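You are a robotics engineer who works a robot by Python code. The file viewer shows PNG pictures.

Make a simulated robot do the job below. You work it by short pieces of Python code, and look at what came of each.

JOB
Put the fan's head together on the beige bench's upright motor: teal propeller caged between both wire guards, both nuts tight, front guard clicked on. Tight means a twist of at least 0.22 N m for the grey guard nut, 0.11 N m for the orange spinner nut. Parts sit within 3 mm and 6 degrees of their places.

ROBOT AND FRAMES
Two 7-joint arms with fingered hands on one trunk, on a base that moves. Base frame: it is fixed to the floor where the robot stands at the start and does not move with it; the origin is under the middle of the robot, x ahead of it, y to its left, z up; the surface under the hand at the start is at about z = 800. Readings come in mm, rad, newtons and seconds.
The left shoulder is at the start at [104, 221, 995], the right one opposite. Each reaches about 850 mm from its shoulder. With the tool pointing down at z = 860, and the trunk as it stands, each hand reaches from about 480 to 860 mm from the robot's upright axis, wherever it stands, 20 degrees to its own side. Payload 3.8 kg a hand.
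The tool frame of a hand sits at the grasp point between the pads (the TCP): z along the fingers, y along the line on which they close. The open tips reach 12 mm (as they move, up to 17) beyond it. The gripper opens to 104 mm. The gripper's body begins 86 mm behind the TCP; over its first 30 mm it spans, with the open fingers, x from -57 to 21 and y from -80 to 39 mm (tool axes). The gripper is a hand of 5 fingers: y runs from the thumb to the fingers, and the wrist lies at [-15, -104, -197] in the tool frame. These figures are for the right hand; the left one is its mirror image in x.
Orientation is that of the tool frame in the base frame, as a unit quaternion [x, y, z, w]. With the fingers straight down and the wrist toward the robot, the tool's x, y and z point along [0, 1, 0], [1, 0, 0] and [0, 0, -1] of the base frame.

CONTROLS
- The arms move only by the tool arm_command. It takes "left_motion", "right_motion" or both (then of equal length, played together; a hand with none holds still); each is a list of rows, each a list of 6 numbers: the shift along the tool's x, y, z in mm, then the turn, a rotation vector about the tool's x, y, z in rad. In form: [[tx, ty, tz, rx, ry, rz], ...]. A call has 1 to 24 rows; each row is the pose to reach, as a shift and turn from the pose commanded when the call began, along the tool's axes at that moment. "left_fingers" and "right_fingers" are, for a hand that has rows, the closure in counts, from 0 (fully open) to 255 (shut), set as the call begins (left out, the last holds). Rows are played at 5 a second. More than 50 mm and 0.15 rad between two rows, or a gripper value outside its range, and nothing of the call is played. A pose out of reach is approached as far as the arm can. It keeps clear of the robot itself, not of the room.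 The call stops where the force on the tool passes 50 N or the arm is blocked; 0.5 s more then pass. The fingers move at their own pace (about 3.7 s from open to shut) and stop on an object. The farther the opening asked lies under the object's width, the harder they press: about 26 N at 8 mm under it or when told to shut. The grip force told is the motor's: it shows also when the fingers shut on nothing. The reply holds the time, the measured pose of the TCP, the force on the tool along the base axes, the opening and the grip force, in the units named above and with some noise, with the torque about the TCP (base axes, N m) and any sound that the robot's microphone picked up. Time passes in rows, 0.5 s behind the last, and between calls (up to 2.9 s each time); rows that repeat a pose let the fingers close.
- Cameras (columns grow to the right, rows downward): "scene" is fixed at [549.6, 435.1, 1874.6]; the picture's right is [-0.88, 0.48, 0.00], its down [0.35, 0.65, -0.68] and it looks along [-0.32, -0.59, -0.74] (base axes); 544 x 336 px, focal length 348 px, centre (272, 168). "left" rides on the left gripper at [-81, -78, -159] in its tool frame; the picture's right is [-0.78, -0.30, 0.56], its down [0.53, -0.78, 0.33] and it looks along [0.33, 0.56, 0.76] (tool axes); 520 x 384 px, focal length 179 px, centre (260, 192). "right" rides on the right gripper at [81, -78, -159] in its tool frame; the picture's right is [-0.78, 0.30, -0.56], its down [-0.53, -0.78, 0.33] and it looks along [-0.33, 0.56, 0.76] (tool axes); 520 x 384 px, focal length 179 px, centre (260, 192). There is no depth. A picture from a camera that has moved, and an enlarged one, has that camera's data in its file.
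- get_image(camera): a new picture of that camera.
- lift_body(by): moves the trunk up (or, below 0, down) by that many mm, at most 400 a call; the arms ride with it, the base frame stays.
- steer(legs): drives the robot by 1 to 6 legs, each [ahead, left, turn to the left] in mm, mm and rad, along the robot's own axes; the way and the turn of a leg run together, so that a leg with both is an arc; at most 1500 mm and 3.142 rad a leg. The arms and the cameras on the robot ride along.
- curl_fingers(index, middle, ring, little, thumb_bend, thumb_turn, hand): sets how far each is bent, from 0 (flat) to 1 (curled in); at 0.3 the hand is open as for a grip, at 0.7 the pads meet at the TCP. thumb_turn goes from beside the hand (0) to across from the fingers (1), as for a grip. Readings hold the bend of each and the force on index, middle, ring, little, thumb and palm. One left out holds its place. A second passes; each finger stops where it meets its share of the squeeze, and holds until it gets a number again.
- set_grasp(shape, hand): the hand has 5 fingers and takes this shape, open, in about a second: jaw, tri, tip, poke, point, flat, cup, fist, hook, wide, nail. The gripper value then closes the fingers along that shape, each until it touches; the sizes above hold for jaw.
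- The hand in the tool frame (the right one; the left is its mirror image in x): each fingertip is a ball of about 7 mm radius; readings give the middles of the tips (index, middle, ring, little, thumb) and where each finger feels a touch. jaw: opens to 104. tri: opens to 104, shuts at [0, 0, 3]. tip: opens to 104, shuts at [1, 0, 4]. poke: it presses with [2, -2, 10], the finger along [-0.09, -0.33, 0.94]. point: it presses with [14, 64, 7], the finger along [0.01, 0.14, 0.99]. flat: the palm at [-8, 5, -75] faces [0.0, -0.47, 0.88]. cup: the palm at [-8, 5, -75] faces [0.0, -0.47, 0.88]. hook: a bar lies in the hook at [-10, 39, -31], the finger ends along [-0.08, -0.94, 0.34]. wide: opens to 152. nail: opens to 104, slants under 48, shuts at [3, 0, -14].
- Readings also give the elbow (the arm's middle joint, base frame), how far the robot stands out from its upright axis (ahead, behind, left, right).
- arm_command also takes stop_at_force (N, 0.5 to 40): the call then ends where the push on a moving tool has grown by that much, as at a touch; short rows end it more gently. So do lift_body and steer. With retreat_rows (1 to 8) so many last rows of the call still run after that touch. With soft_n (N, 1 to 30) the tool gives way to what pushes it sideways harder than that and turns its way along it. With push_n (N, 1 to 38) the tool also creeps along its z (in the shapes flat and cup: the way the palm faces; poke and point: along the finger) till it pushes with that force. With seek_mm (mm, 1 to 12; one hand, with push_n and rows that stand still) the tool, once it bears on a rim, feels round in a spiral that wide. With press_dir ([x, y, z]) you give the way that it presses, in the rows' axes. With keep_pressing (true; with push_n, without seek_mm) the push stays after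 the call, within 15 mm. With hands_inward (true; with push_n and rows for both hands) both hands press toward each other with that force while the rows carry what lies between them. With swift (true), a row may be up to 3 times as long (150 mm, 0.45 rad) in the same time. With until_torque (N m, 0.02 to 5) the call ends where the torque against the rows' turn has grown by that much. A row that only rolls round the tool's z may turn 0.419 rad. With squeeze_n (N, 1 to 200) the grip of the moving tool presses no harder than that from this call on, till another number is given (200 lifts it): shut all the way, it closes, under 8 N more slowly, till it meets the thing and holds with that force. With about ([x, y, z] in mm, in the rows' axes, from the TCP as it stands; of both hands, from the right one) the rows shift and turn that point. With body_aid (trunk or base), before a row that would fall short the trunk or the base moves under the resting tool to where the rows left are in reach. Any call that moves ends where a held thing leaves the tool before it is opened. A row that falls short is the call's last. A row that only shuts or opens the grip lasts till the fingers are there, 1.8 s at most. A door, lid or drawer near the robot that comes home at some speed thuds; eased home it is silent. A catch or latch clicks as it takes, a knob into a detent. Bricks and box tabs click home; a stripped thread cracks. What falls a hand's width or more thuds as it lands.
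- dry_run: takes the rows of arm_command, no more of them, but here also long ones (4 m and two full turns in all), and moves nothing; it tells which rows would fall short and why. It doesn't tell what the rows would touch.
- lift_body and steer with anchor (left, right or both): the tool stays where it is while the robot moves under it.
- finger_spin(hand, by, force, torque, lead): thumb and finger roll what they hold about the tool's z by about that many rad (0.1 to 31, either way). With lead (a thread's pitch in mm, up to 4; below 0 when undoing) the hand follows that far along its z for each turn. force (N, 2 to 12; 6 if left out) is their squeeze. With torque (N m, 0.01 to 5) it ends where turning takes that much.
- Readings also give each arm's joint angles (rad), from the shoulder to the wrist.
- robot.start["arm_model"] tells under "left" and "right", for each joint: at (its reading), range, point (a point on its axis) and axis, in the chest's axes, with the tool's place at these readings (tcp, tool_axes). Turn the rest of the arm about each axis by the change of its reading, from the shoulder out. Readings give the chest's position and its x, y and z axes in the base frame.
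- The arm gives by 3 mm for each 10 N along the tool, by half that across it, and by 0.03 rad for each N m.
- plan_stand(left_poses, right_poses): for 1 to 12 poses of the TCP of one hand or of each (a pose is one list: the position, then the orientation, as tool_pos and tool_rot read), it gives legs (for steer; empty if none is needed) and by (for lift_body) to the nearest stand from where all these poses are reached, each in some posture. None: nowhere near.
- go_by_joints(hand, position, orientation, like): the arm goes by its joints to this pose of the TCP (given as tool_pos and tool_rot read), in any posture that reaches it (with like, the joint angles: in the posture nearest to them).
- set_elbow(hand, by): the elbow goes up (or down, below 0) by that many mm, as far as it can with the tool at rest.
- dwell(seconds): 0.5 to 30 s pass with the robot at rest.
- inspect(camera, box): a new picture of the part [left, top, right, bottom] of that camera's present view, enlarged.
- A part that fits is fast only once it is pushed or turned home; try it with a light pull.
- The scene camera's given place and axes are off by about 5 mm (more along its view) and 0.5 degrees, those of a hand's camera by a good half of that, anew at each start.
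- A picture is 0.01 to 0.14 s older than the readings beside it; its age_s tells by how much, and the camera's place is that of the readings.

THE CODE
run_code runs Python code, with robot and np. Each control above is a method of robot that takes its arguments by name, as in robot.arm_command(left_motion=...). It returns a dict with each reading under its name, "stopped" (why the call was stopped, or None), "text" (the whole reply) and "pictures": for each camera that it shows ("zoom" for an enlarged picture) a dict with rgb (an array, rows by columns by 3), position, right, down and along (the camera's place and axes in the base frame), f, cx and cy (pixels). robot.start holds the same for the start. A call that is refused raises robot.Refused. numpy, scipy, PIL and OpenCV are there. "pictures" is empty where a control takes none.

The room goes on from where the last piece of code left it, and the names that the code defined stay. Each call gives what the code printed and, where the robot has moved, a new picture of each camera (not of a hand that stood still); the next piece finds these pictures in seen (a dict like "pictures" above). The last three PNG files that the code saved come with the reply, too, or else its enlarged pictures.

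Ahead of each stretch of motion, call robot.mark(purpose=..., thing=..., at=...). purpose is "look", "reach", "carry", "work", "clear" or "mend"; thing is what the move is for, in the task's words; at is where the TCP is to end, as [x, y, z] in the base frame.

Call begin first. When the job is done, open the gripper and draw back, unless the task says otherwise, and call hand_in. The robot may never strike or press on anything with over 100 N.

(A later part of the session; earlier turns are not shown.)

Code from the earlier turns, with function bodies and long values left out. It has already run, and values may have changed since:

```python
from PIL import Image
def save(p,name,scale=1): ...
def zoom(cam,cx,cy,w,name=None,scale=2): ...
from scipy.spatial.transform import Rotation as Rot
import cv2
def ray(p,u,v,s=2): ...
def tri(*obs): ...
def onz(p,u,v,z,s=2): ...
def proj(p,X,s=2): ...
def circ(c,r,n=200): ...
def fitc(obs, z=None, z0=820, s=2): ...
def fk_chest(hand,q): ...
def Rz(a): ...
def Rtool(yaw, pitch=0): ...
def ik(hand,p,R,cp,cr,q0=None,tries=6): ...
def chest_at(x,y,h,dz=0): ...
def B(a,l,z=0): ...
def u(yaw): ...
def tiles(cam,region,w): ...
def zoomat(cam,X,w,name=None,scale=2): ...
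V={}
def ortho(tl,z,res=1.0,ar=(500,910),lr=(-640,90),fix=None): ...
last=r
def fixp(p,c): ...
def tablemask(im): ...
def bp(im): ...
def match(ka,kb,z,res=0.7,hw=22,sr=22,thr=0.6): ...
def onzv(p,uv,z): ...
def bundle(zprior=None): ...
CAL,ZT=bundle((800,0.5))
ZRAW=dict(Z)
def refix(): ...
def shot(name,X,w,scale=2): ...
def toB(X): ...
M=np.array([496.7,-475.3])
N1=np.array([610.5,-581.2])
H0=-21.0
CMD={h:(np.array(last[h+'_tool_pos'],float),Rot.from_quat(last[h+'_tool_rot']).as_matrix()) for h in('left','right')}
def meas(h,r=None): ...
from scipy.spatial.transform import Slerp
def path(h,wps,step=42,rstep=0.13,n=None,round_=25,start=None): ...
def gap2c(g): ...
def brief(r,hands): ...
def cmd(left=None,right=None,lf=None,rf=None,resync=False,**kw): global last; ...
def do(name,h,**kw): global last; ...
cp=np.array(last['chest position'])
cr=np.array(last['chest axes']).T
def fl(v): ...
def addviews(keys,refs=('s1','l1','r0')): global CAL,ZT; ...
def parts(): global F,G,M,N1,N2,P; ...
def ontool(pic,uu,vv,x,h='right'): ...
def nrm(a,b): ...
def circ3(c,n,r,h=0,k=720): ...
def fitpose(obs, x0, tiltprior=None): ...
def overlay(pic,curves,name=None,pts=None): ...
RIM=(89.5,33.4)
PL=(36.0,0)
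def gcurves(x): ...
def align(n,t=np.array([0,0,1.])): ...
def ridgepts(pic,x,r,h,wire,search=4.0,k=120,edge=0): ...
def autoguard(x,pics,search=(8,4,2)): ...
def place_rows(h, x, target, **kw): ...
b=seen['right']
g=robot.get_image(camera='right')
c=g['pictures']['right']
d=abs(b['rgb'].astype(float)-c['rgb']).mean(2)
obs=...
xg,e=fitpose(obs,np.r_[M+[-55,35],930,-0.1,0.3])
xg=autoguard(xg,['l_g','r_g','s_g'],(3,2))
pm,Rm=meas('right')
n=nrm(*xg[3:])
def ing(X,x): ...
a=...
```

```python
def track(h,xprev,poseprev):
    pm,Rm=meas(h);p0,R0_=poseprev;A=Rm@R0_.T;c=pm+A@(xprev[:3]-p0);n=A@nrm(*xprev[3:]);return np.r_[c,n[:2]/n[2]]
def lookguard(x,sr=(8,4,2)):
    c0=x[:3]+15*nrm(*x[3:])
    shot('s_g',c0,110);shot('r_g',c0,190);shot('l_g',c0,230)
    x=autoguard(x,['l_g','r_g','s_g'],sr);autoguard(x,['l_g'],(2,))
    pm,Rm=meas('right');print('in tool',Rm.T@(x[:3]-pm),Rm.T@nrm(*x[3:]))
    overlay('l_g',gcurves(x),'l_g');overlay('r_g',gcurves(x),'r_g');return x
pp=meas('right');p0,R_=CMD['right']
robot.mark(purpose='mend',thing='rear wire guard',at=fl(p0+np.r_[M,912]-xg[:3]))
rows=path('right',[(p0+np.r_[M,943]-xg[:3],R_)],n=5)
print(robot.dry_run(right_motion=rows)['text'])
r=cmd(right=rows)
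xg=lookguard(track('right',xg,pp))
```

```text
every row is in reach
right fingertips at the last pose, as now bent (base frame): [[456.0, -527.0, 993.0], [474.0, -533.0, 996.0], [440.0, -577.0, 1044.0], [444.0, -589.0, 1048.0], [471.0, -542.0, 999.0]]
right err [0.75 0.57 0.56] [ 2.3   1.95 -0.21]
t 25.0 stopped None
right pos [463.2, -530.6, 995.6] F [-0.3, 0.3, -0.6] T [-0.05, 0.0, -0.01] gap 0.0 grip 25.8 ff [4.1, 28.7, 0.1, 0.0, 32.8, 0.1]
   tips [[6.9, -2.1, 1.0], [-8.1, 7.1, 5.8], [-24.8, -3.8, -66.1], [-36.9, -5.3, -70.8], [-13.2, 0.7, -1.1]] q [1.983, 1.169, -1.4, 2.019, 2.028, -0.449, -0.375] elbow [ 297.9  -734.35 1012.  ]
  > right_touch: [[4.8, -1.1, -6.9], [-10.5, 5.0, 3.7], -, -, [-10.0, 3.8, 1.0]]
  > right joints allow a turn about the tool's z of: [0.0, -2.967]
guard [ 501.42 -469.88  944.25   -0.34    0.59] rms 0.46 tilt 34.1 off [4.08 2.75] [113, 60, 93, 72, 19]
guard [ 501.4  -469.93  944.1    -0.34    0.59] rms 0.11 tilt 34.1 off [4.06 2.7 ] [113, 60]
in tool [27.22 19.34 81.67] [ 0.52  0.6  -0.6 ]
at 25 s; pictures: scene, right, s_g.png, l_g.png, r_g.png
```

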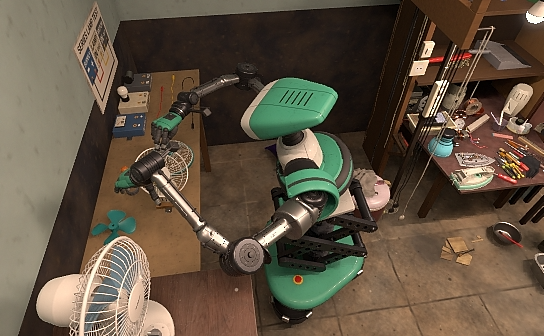

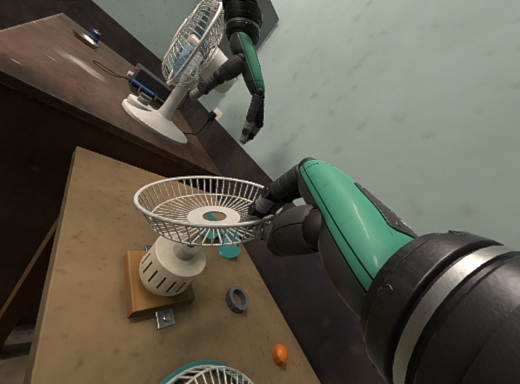

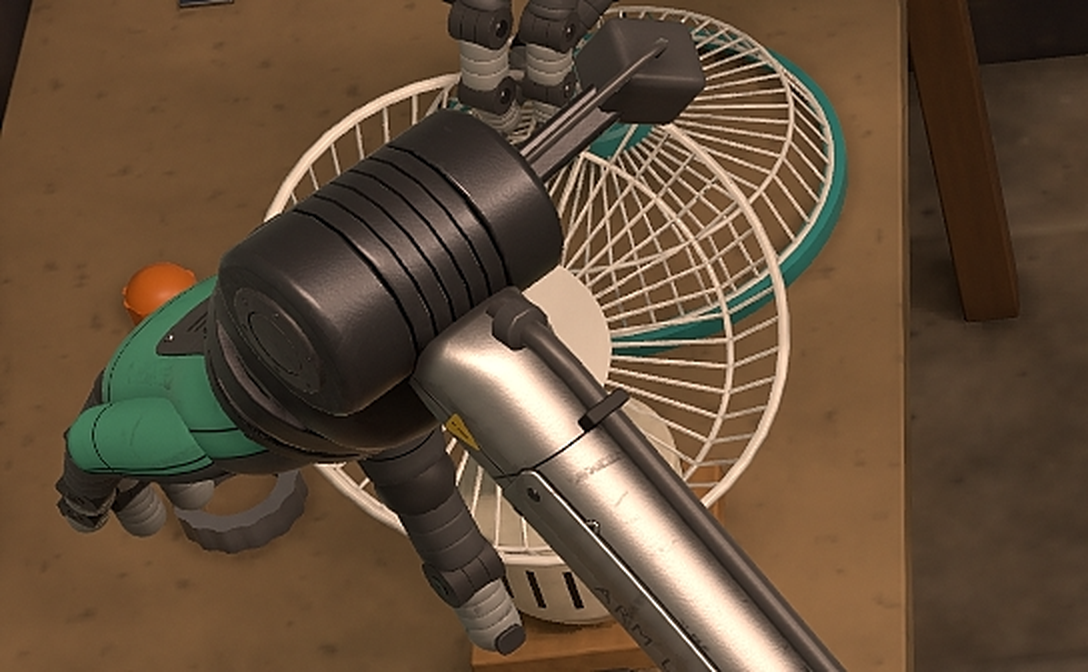

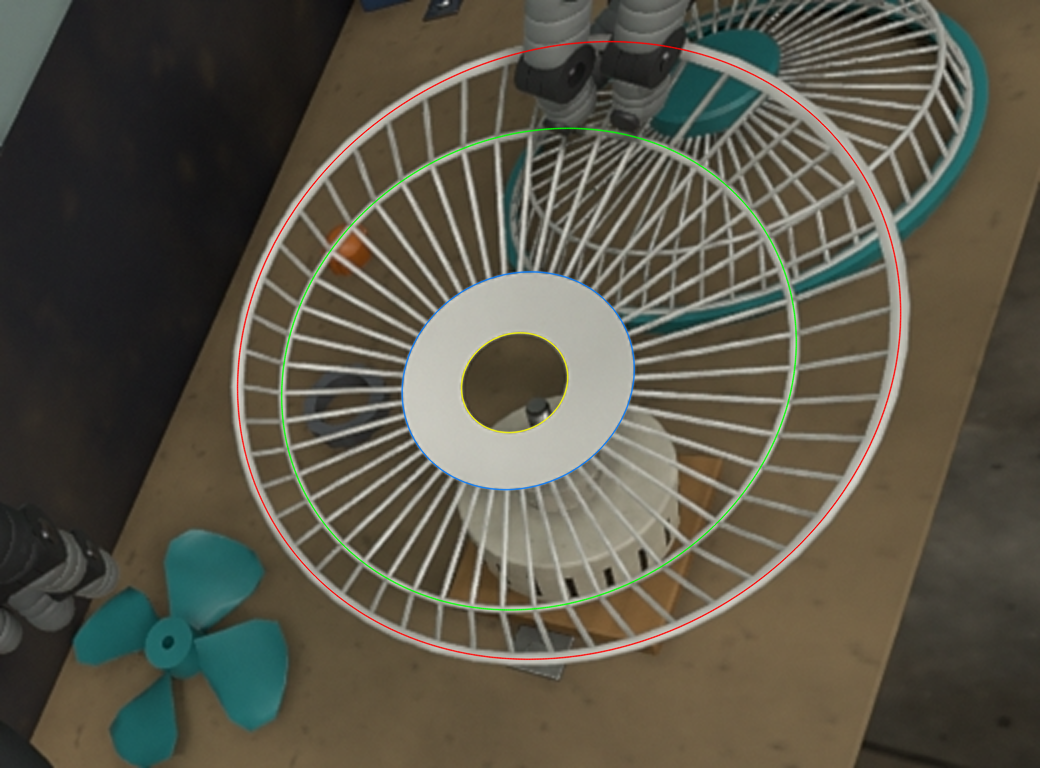

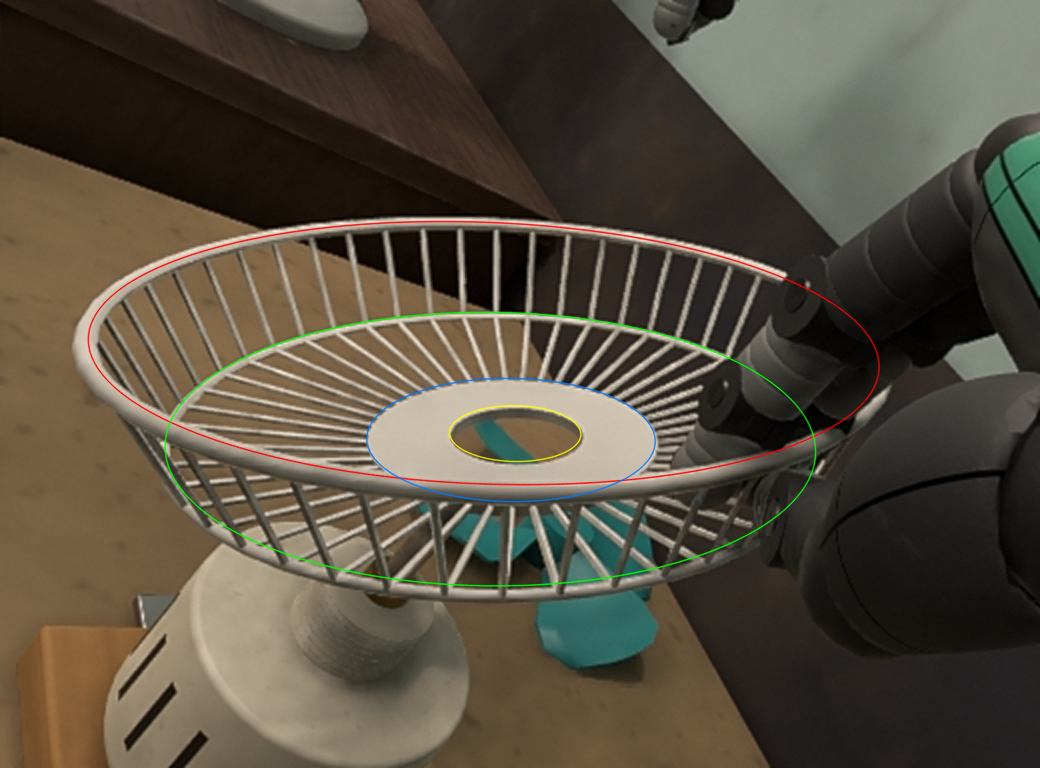

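```python
pp=meas('right');p0,R_=CMD['right']
A=align(nrm(*xg[3:]));rv=Rot.from_matrix(A).as_rotvec()
def wp(fr,z,yaw=0):
    Af=Rz(np.radians(yaw*fr))@Rot.from_rotvec(rv*fr).as_matrix();return (np.r_[M+np.array([-.7,1.2])*(1-fr),z]+Af@(p0-xg[:3]),Af@R_)
wps=[wp(0,935),wp(0.05,913),wp(.35,908),wp(.7,904),wp(1,901)]
rows=path('right',wps,step=14,rstep=0.07,round_=4)
pe,Re=wps[-1];print(len(rows),pe,toB(pe+Re@[-15,-104,-197]),toB(pe+Re@[-15,-45,-115]),ik('right',pe,Re,cp,cr,last['right_joint angles'],1))
d=robot.dry_run(right_motion=rows)['text'];print(d)
print(robot.dry_run(right_motion=path('right',wps+[wp(1,873)],step=14,rstep=0.07,round_=4))['text'])
if d.startswith('every'):
    r=cmd(right=rows)
    xg=lookguard(track('right',xg,pp))
```

```text
13 [ 469.61 -553.58  924.07] [ 572.89 -552.95  972.67] [ 615.39 -462.37  958.75] (array([ 0.92,  0.75, -0.32,  1.83,  1.83, -0.88, -0.19]), 0.0071452404628526, 0.6799948709162653)
every row is in reach
right fingertips at the last pose, as now bent (base frame): [[464.0, -549.0, 927.0], [481.0, -554.0, 921.0], [459.0, -619.0, 949.0], [463.0, -631.0, 945.0], [477.0, -563.0, 919.0]]
every row is in reach
right fingertips at the last pose, as now bent (base frame): [[464.0, -549.0, 898.0], [481.0, -554.0, 893.0], [459.0, -619.0, 921.0], [463.0, -631.0, 917.0], [477.0, -563.0, 891.0]]
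right err [-0.31  0.48  0.43] [-0.3   1.29  1.48]
t 28.1 stopped None
right pos [469.3, -553.1, 924.5] F [-0.2, 0.3, -0.8] T [-0.05, 0.0, 0.02] gap 0.0 grip 25.8 ff [7.2, 28.5, 0.0, 0.0, 35.8, 0.0]
   tips [[6.0, -2.1, 1.4], [-8.1, 7.1, 5.8], [-24.8, -3.8, -66.1], [-36.9, -5.3, -70.8], [-13.1, 0.9, -1.9]] q [1.506, 1.14, -1.15, 1.841, 2.56, -0.501, -0.599] elbow [ 294.76 -732.89  945.5 ]
  > right_touch: [[3.7, 1.0, -8.0], [-11.2, 5.4, 3.9], -, -, [-10.0, 4.3, 0.5]]
  > right joints allow a turn about the tool's z of: [0.175, -2.618]
guard [ 497.17 -471.67  899.83   -0.01    0.  ] rms 0.47 tilt 0.4 off [-0.16  0.96] [111, 60, 84, 64, 33]
guard [ 497.   -472.14  898.83   -0.01    0.  ] rms 0.19 tilt 0.5 off [-0.33  0.48] [111, 60]
in tool [26.68 19.83 83.14] [ 0.52  0.6  -0.61]
at 28 s; pictures: scene, right, s_g.png, l_g.png, r_g.png
```

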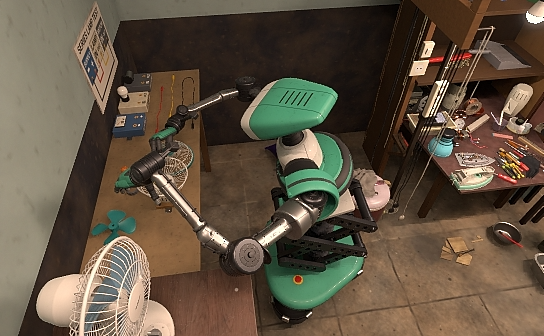

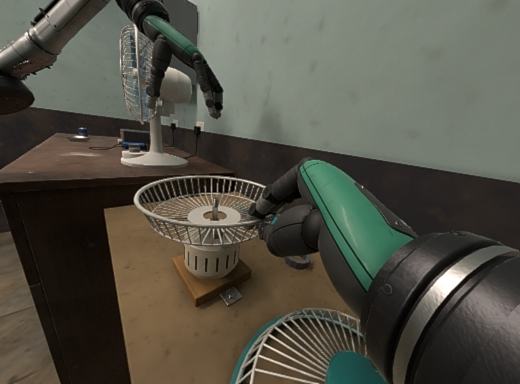

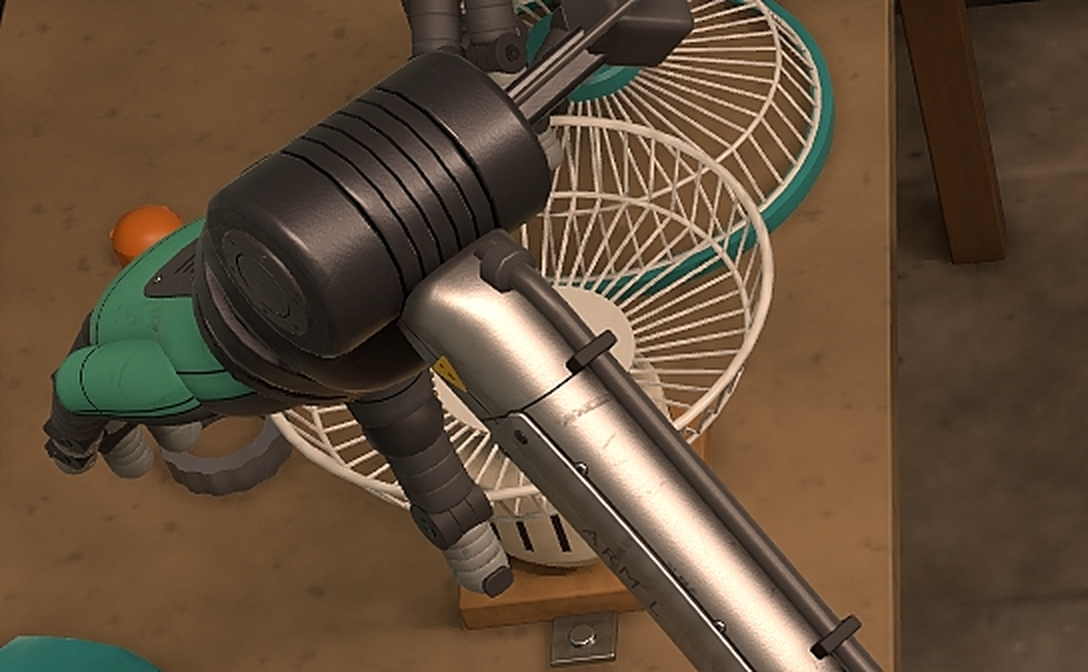

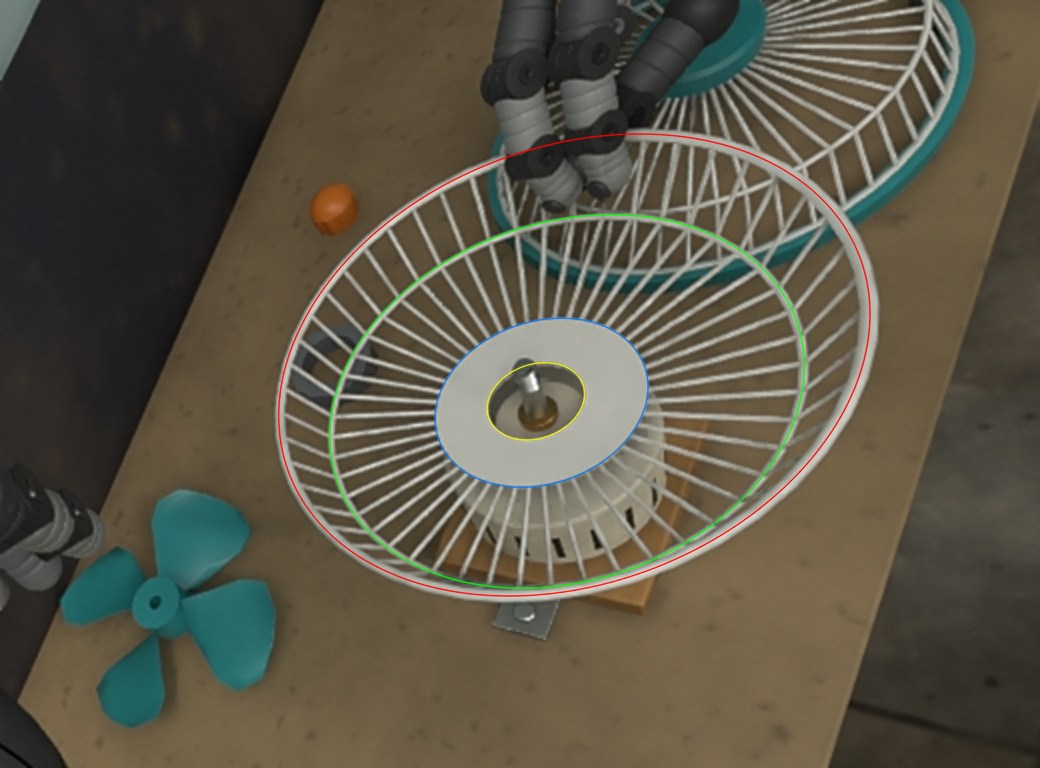

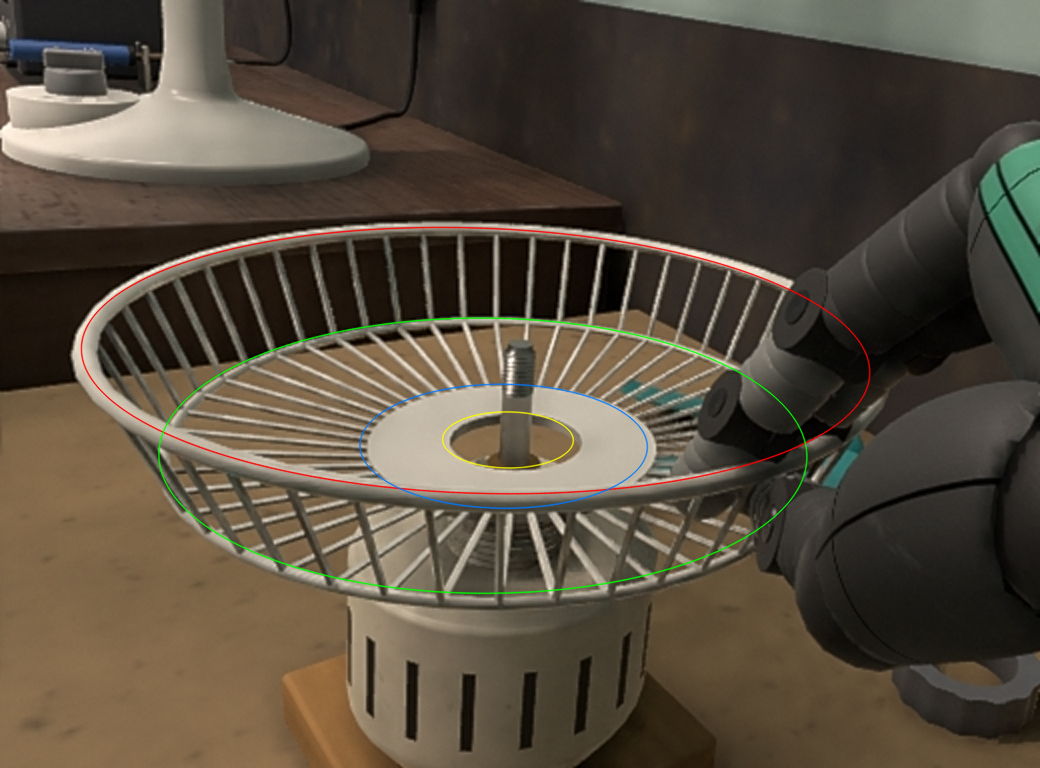

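```python
def mcurves(): return [circ3(np.r_[M,z],np.array([0,0,1.]),r) for r,z in((3,925),(7,892),(16,887))]
shot('l_t',np.r_[M,900],60);shot('r_t',np.r_[M,900],70)
xl=autoguard(xg,['l_g'],(2,))
overlay('l_t',mcurves()+gcurves(xl)[2:],'l_t');overlay('r_t',mcurves()+gcurves(xl)[2:],'r_t')
V['r3']=('right',tiles('right',[100,205,330,384],90))
overlay('r_t',mcurves()+gcurves(xl)[2:],'r_t')
```

```text
guard [ 497.   -472.14  898.83   -0.01    0.  ] rms 0.19 tilt 0.5 off [-0.33  0.48] [111, 60]
at 28 s; pictures: l_t.png, r_t.png
```

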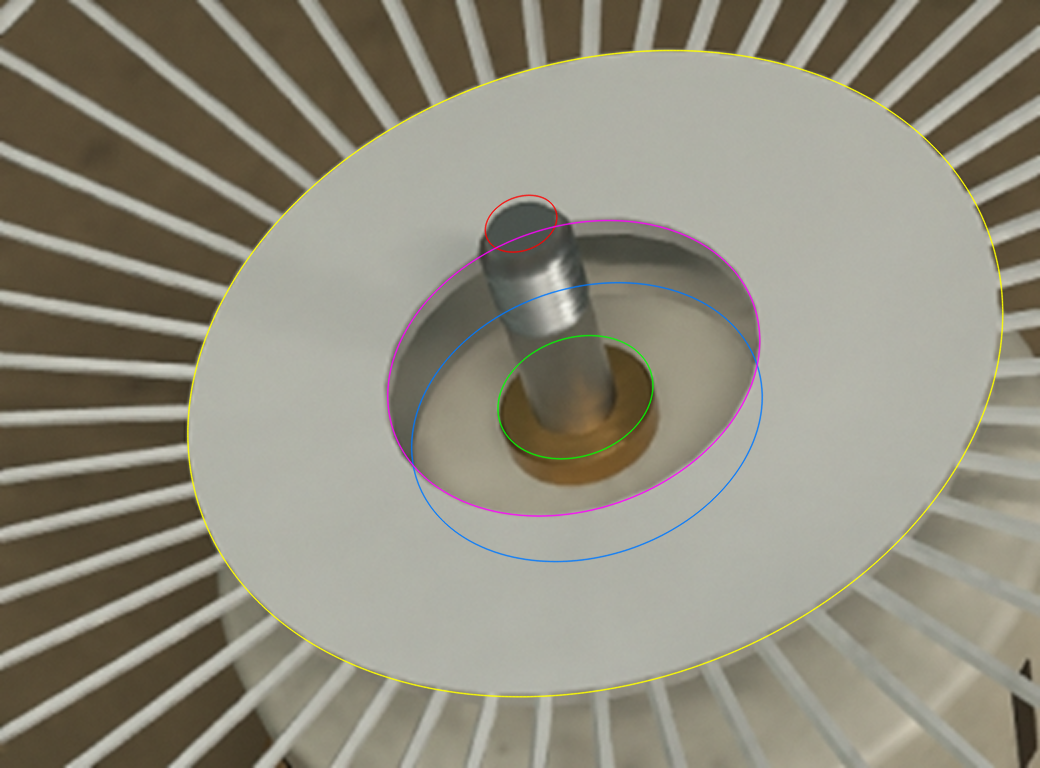

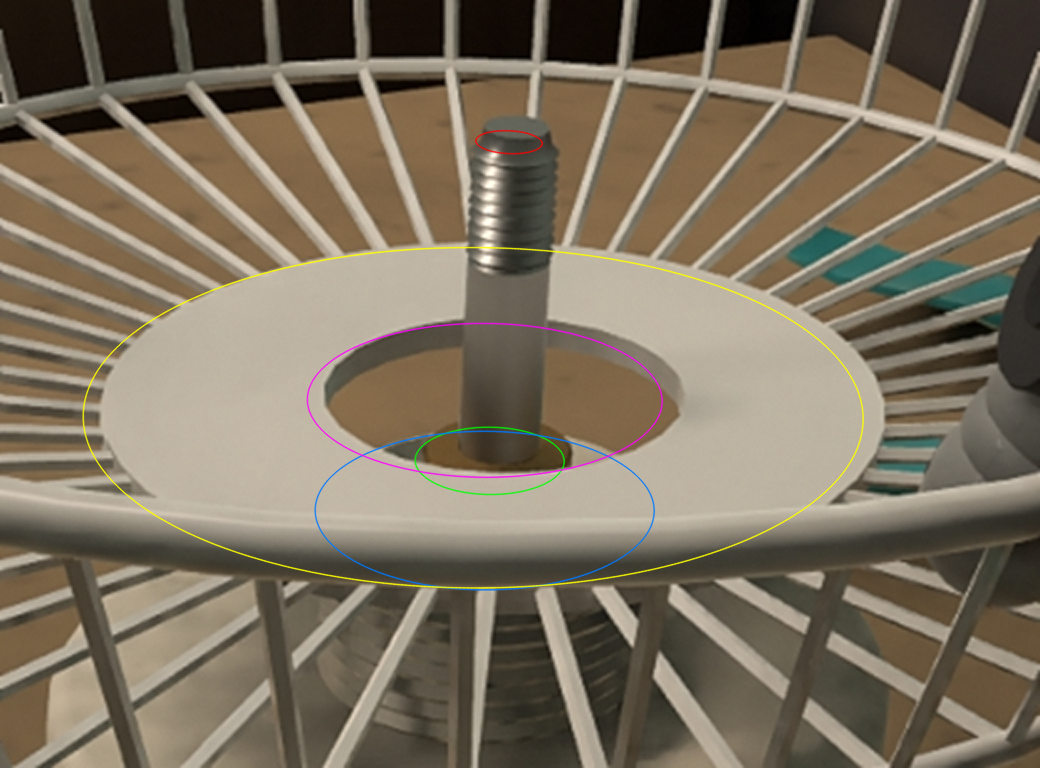

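```python
pp=meas('right');p0,R_=CMD['right']
robot.mark(purpose='carry',thing='rear wire guard',at=fl(p0-[0,0,25]))
r=cmd(right=path('right',[(p0-[0,0,25],R_)],n=7),stop_at_force=4)
xg=lookguard(track('right',xg,pp))
```

```text
right err [ 0.19 -0.62  1.13] [-1.26 -0.23  0.6 ]
t 30.0 stopped None
right pos [469.8, -554.2, 900.2] F [-0.4, 0.7, -1.3] T [-0.05, 0.01, 0.03] gap 0.0 grip 25.9 ff [7.4, 27.8, 0.1, 0.0, 35.3, 0.0]
   tips [[4.7, -0.2, 0.9], [-8.1, 7.1, 5.8], [-24.8, -3.8, -66.1], [-36.9, -5.3, -70.8], [-13.1, 0.9, -1.9]] q [1.339, 1.108, -1.012, 1.833, 2.485, -0.517, -0.606] elbow [ 292.46 -728.1   923.8 ]
  > right_touch: [[2.5, 0.1, -7.9], [-11.0, 5.3, 4.4], -, -, [-9.4, 4.0, -0.2]]
  > right joints allow a turn about the tool's z of: [0.175, -2.618]
guard [ 496.71 -472.2   875.38    0.     -0.01] rms 0.52 tilt 0.4 off [-0.62  0.43] [113, 59, 87, 70, 28]
guard [ 496.75 -472.4   875.08   -0.     -0.01] rms 0.23 tilt 0.4 off [-0.59  0.23] [113, 59]
in tool [27.6  19.03 83.31] [ 0.51  0.61 -0.61]
at 30 s; pictures: scene, right, s_g.png, l_g.png, r_g.png
```

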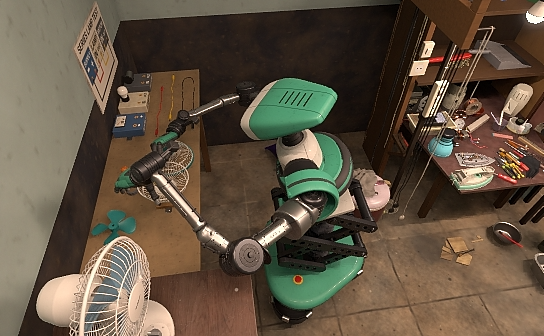

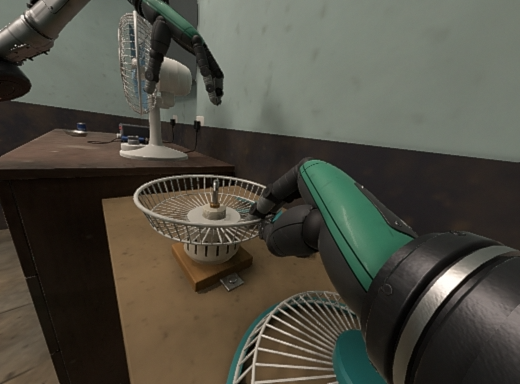

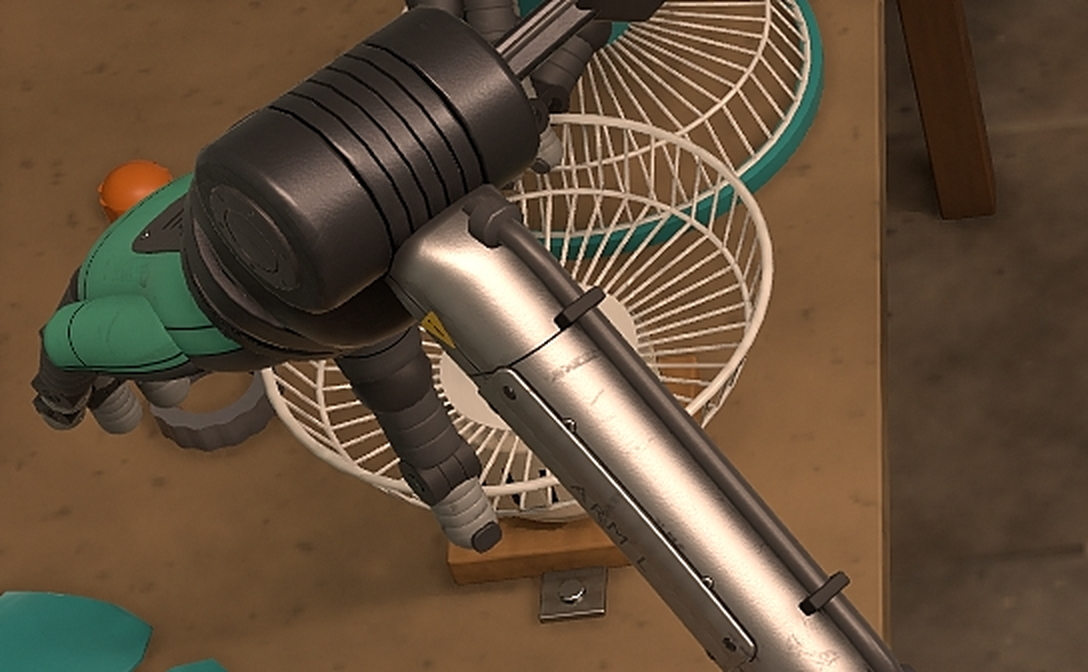

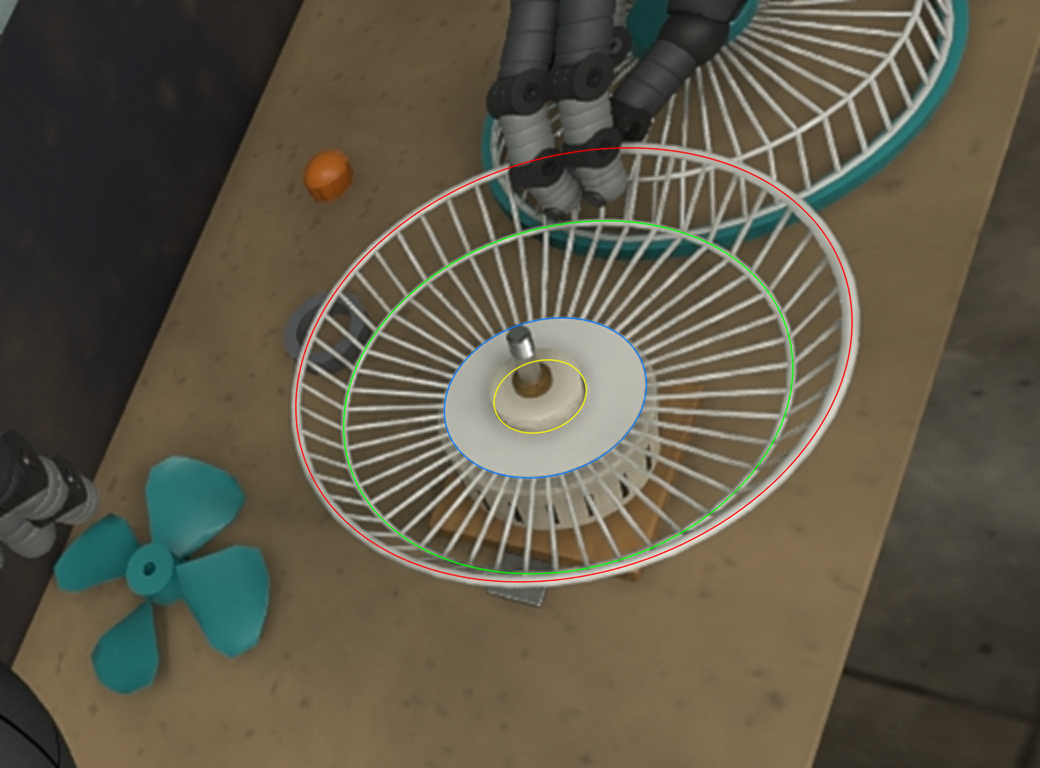

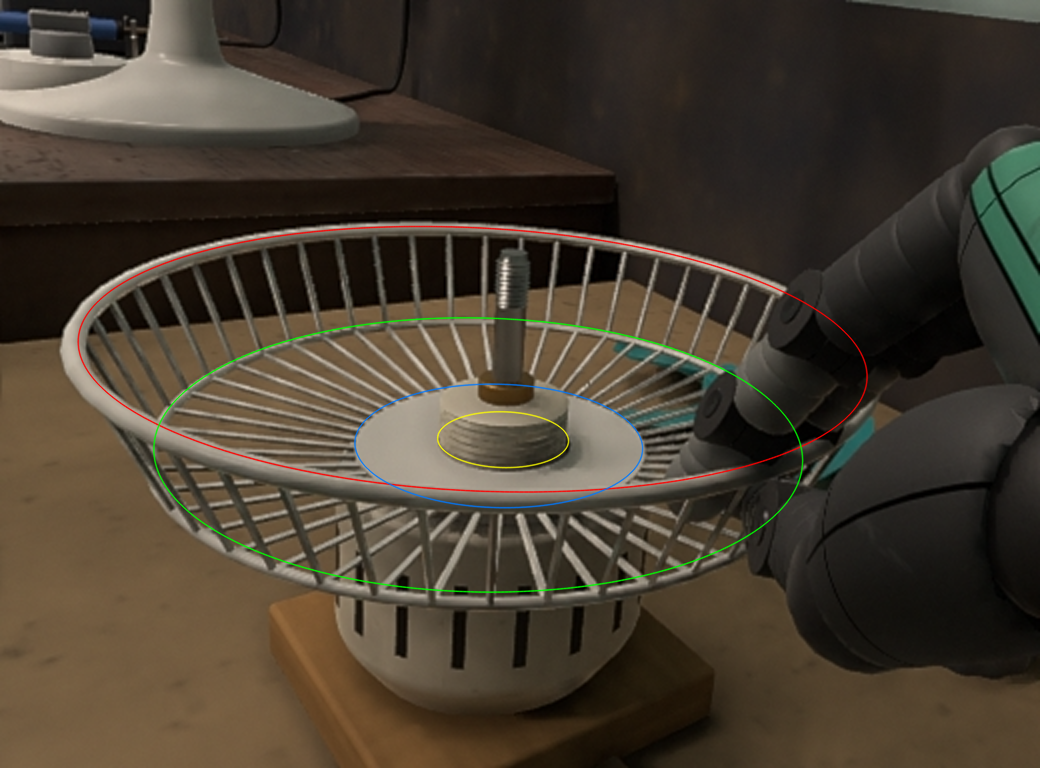

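```python
p0,R_=CMD['right'];pm,Rm=meas('right')
cpt=pm+Rm@[-10.5,4,2];inw=np.r_[M-cpt[:2],0];inw/=np.linalg.norm(inw);up=np.array([0,0,1.])
nw=.92*inw+.4*up;ww=.92*up-.4*inw
p1=p0-3.5*nw-[0,0,0.3]
NY=H0+62;Rn=Rtool(NY)
hov=np.r_[N1-u(NY)*35,955]
robot.mark(purpose='clear',thing='rear wire guard',at=fl(p1+ww*40))
rows=[fl(np.r_[R_.T@d,0,0,0]) for d in(np.array([0,0,-.8]),np.array([0,0,-1.]),(p1-p0)*.6+[0,0,-.3],p1-p0,p1-p0,p1-p0,p1-p0)]
r=cmd(right=rows,rf=gap2c(50))
xg=lookguard(xg)
pm,Rm=meas('right')
for i in(0,1,4):
    a=ing(pm+Rm@np.array(last['right_fingertips'][i]),xg);print(i,a,'dist out of wall',(a[0]-77.6)*np.cos(.408)-(a[1]-6)*np.sin(.408),'below rim',(89.5-a[0])*np.sin(.408)+(33.4-a[1])*np.cos(.408))
```

```text
right err [ 0.16 -0.07  0.63] [-1.13 -1.11  2.12]
t 32.8 stopped None
right pos [469.1, -556.8, 898.0] F [-1.1, -0.3, 0.1] T [-0.04, 0.0, -0.02] gap 50.7 grip 0.0 ff [0.0, 0.0, 0.0, 0.1, 0.0, 0.1]
   tips [[9.2, 31.8, 3.8], [-9.0, 32.6, 4.8], [-25.7, -6.6, -54.7], [-36.8, -8.3, -62.1], [-0.7, -33.3, 2.6]] q [1.325, 1.112, -1.0, 1.829, 2.496, -0.525, -0.62] elbow [ 292.66 -730.81  925.  ]
  > left_mean force: [-0.1, -0.21, 0.06]
  > right_mean force: [-0.02, 0.02, 0.03]
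  > right joints allow a turn about the tool's z of: [0.175, -2.618]
guard [ 496.35 -471.32  873.26   -0.      0.  ] rms 0.52 tilt 0.2 off [-0.99  1.31] [118, 55, 103, 71, 24]
guard [ 496.32 -471.73  872.45   -0.01    0.  ] rms 0.35 tilt 0.4 off [-1.02  0.89] [118, 55]
in tool [29.68 19.95 85.92] [ 0.52  0.61 -0.6 ]
0 [  71.88   46.23 -139.13] dist out of wall -21.216212807222867 below rim -4.786680024354104
1 [  83.01   36.7  -127.3 ] dist out of wall -7.217998085629029 below rim -0.452233917881959
4 [ 103.42    2.4  -176.16] dist out of wall 25.1271686637471 below rim 22.934680898277882
at 33 s; pictures: scene, right, s_g.png, l_g.png, r_g.png
```

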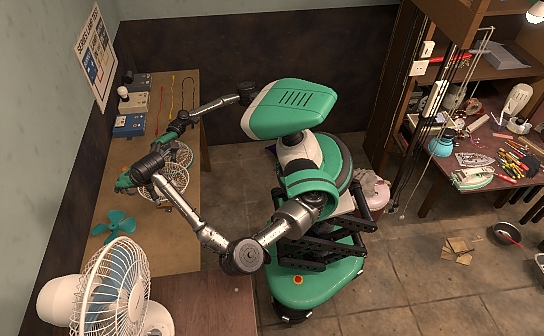

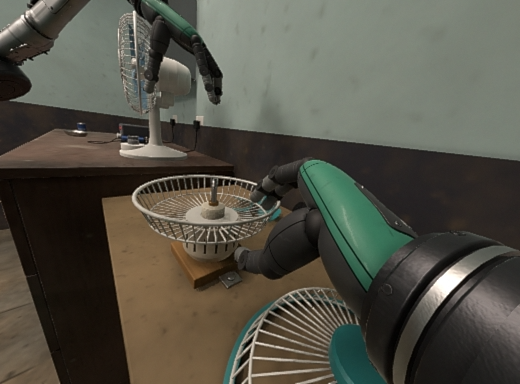

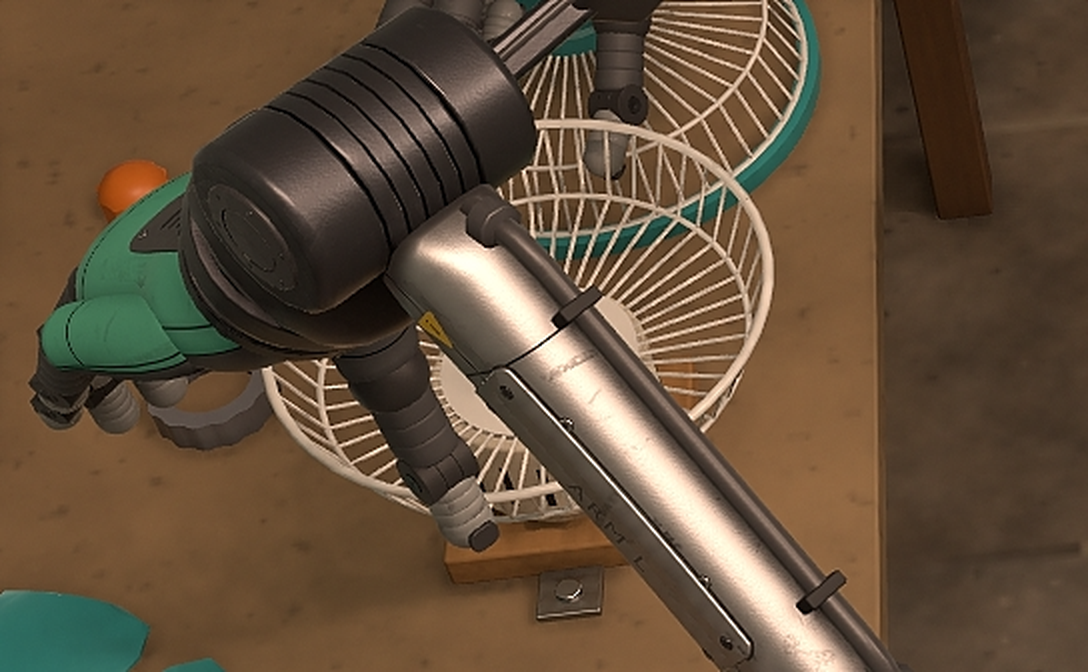

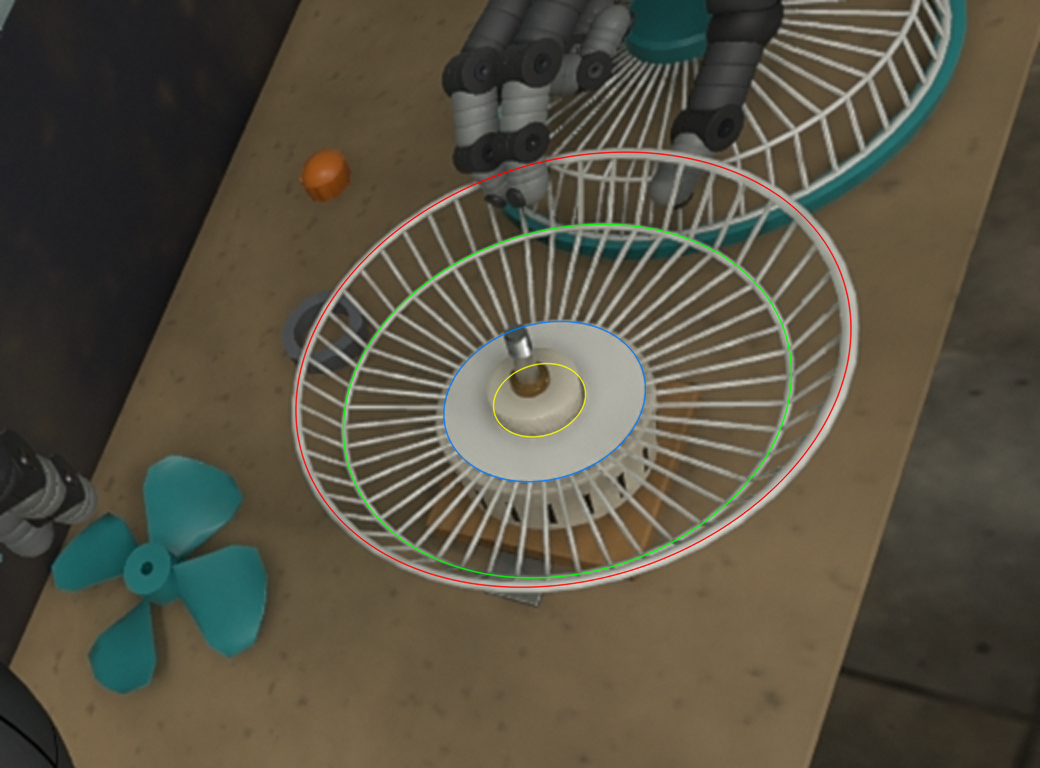

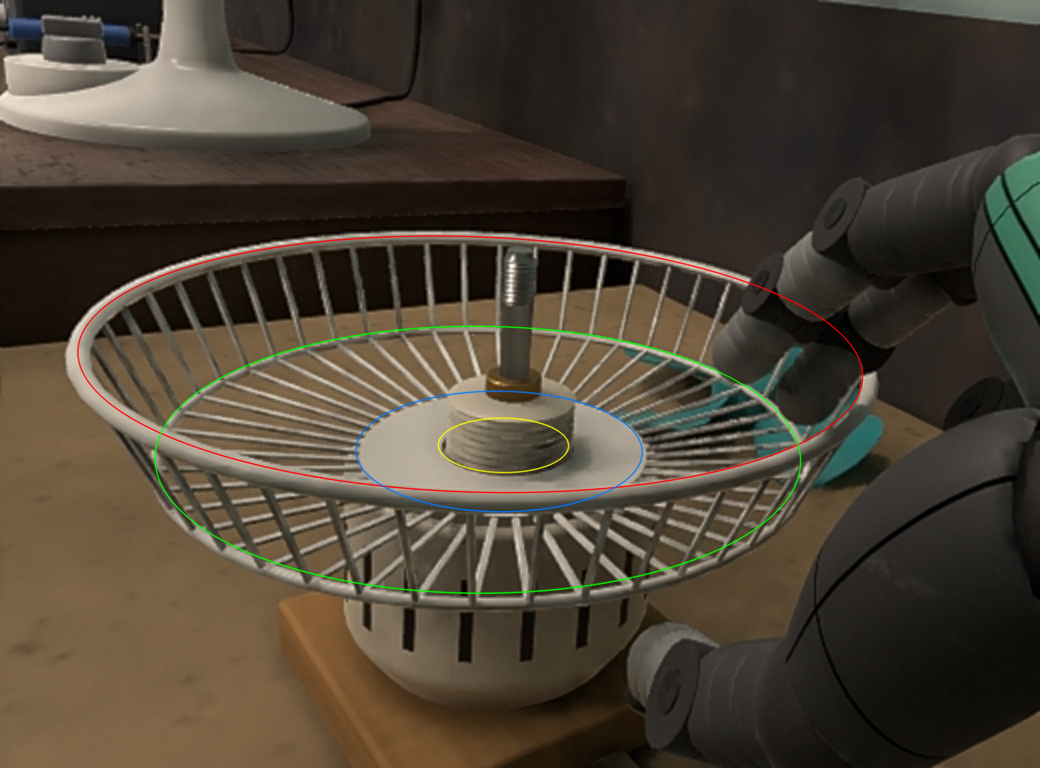

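```python
p0,R_=CMD['right']
def mixR(Ra,Rb,f): return Slerp([0,1],Rot.from_matrix([Ra,Rb]))(f).as_matrix()
hov=np.r_[N1,880]
wps=[(p0+[0,0,16]+2*inw,R_),(p0+[0,0,45]-15*inw,R_),(np.r_[(p0[:2]+N1)/2+[0,-35],965],mixR(R_,Rn,.55)),(np.r_[N1+[0,-8],935],Rn),(hov,Rn)]
rows=path('right',wps,step=22,rstep=0.12,round_=10)
d=robot.dry_run(right_motion=rows)['text'];print(len(rows),d)
robot.mark(purpose='reach',thing='grey guard nut',at=fl(np.r_[N1,812.5]))
if d.startswith('every'):
    r=cmd(right=rows)
    do('set_grasp','right',shape='tip',hand='right')
    V['r4']=('right',tiles('right',[100,100,330,330],115))
    shot('r_n',np.r_[N1,810],90)
```

```text
15 every row is in reach
right fingertips at the last pose, as now bent (base frame): [[630.0, -551.0, 876.0], [642.0, -564.0, 876.0], [623.0, -602.0, 935.0], [630.0, -612.0, 942.0], [587.0, -600.0, 877.0]]
right err [-0.41 -0.99 -0.9 ] [-1.01  2.6  -0.55]
t 36.2 stopped None
right pos [611.1, -579.2, 879.1] F [-0.2, 0.0, 0.6] T [0.01, -0.04, -0.02] gap 51.0 grip 0.1 ff [0.0, 0.0, 0.0, 0.0, 0.0, 0.1]
   tips [[9.2, 31.8, 3.8], [-9.0, 32.6, 4.8], [-25.7, -6.6, -54.7], [-36.8, -8.3, -62.1], [-0.7, -33.3, 2.6]] q [1.981, 0.295, -1.395, 0.754, 1.854, -1.234, -0.654] elbow [ 441.11 -535.12 1021.6 ]
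  > right joints allow a turn about the tool's z of: [2.094, -0.175]
t 37.1 stopped None
right pos [611.0, -579.1, 879.5] F [1.0, -0.3, -0.1] T [0.01, 0.0, -0.01] gap 98.9 grip 0.0 ff [0.0, 0.0, 0.1, 0.0, 0.0, 0.1]
   tips [[1.0, 57.5, 3.1], [-8.6, -1.6, -43.4], [-25.7, -6.6, -54.7], [-36.8, -8.3, -62.1], [-0.3, -58.8, 2.5]] q [1.981, 0.295, -1.393, 0.754, 1.854, -1.234, -0.654] elbow [ 441.11 -535.12 1021.6 ]
at 37 s; pictures: scene, right, r_n.png
```

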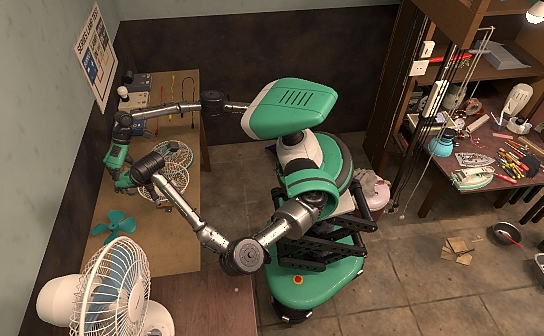

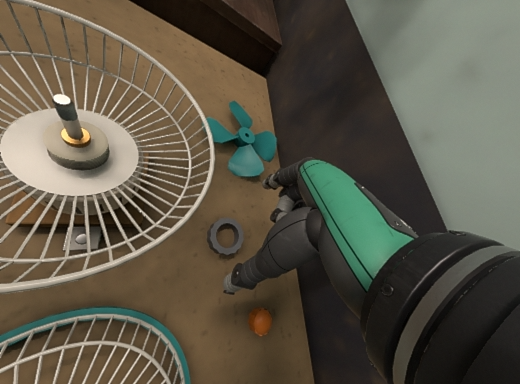

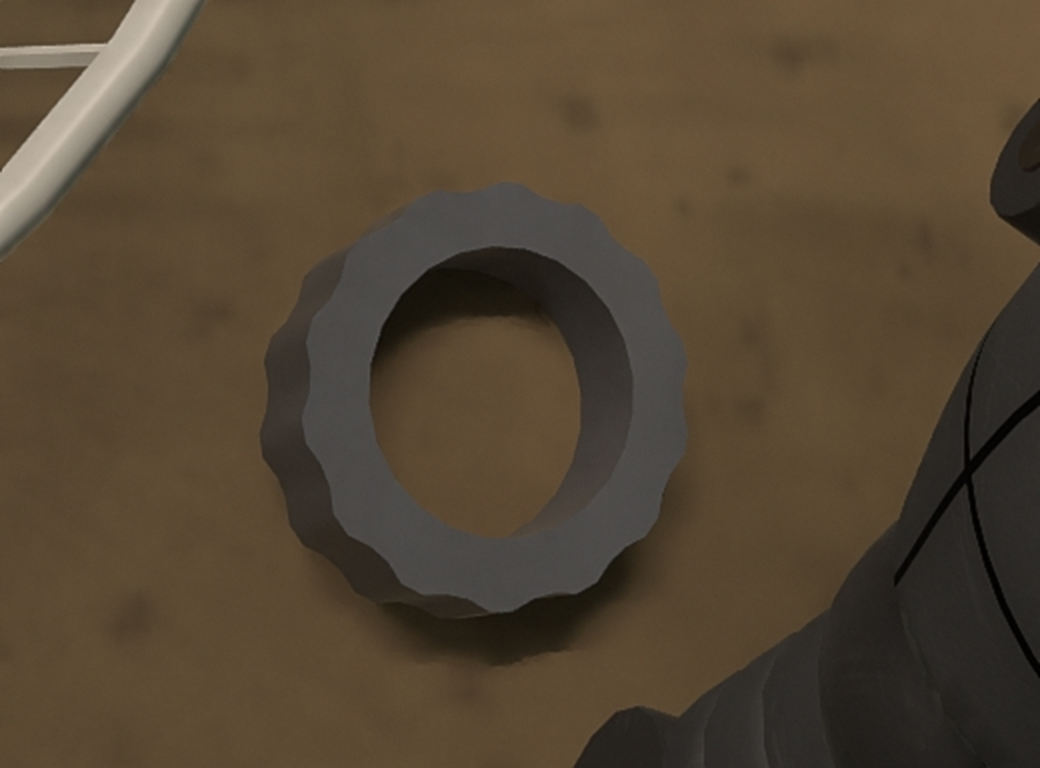

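```python
addviews(['r3','r4'],refs=('s1','l1','l2'))
parts()
print('nut from here',fitc([('r_n',[(370,390),(497,247),(633,385),(495,538),(410,285),(590,490),(405,497),(590,284)])],z=ZT+14))
```

```text
s1 r0 145 [0.07 0.1 ] [-0.03 -0.02]
s1 l0 34 [0.04 0.05] [-0.06  0.06]
s1 r1 317 [0.06 0.06] [0. 0.]
s1 l1 341 [0.05 0.07] [0.01 0.01]
r0 l0 141 [0.06 0.08] [ 0.01 -0.  ]
r0 l1 149 [0.07 0.09] [-0.   -0.01]
r1 l1 355 [0.06 0.07] [-0.   -0.01]
r0 r1 120 [0.09 0.1 ] [-0.   -0.04]
s1 r2 70 [0.09 0.1 ] [ 0.06 -0.04]
l1 r2 66 [0.12 0.13] [ 0.13 -0.05]
r0 r2 162 [0.09 0.14] [ 0.   -0.08]
s1 l2 361 [0.06 0.07] [ 0.01 -0.  ]
l1 l2 337 [0.07 0.06] [ 0.01 -0.  ]
r0 l2 158 [0.07 0.08] [ 0.01 -0.01]
s1 r3 44 [0.17 0.18] [-0.13  0.07]
l1 r3 37 [0.2  0.25] [-0.11  0.13]
l2 r3 31 [0.14 0.09] [-0.04  0.08]
s1 r4 17 [0.08 0.08] [ 0.01 -0.04]
l1 r4 21 [0.21 0.08] [-0.07  0.06]
l2 r4 20 [0.12 0.07] [0.11 0.08]
left [-2.64  2.11  0.98] [ 1.96 -0.74  1.61] sd [0.21 0.21 0.22] [0.3  0.29 0.34]
right [0.7  0.76 1.75] [ 0.77  4.12 -9.75] sd [0.24 0.19 0.19] [0.3  0.27 0.3 ]
scene [ 1.74  0.9  11.49] [-0.12  0.37 -3.92] sd [0.43 0.34 0.55] [0.18 0.32 0.28]
z 798.9316911669991 0.2230733985694855
l0 [0.08 0.19 0.18] [-0.01 -0.19  0.74]
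l1 [ 0.31  0.4  -0.29] [-0.53  0.77 -0.24]
l2 [-0.4  -0.58  0.11] [ 0.55 -0.59 -0.49]
r0 [-0.15 -0.35 -0.71] [0.26 0.24 0.4 ]
r1 [-0.12 -0.22  0.05] [ 0.56 -0.51  0.54]
r2 [0.8  0.28 0.38] [-0.56  1.05 -0.98]
r3 [-0.49  0.41  0.17] [-0.44 -0.66  0.08]
r4 [-0.04 -0.12  0.12] [ 0.18 -0.1  -0.09]
[ 497.06 -473.76] [ 566.94 -270.59] [ 611.11 -579.58] [ 614.03 -698.38] [ 708.68 -434.51] [ 427.81 -673.36]
nut from here (array([ 610.58, -579.28,   16.59]), 0.36)
at 37 s; pictures: none, as the robot has not moved
```

```python
N1=np.array([610.7,-579.3])
pN=np.r_[N1,812.3]-Rn@[0.35,-0.65,0]+[.2,.4,.3]
r=cmd(right=path('right',[(pN+[0,0,10],Rn)],n=5),rf=gap2c(64))
r=cmd(right=path('right',[(pN,Rn)],n=2),stop_at_force=4)
shot('r_n',np.r_[N1,810],120)
```

```text
right err [-0.72 -0.76 -0.6 ] [-1.84  0.78 -0.55]
t 38.6 stopped None
right pos [610.9, -579.5, 822.0] F [0.5, -1.2, 0.3] T [0.02, 0.01, -0.04] gap 66.4 grip 0.0 ff [0.0, 0.0, 0.1, 0.1, 0.0, 0.1]
   tips [[0.2, 39.1, 3.4], [-8.9, -3.8, -46.8], [-25.7, -6.6, -54.7], [-36.4, -8.1, -61.8], [0.2, -40.2, 2.6]] q [1.876, 0.325, -1.389, 0.815, 1.812, -1.147, -0.665] elbow [ 442.03 -543.24  992.2 ]
  > right joints allow a turn about the tool's z of: [2.094, -0.175]
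right err [-0.12 -1.16 -1.1 ] [-1.84  0.78 -0.55]
t 39.3 stopped None
right pos [611.5, -579.9, 811.5] F [0.8, -0.1, -0.2] T [-0.01, -0.01, 0.02] gap 66.4 grip 0.1 ff [0.0, 0.0, 0.0, 0.0, 0.0, 0.1]
   tips [[0.2, 39.1, 3.4], [-8.9, -3.8, -46.8], [-25.7, -6.6, -54.7], [-36.4, -8.1, -61.8], [0.2, -40.2, 2.6]] q [1.859, 0.326, -1.388, 0.815, 1.806, -1.136, -0.674] elbow [ 441.34 -543.4   986.2 ]
  > right joints allow a turn about the tool's z of: [2.269, -0.175]
at 39 s; pictures: scene, right, r_n.png
```

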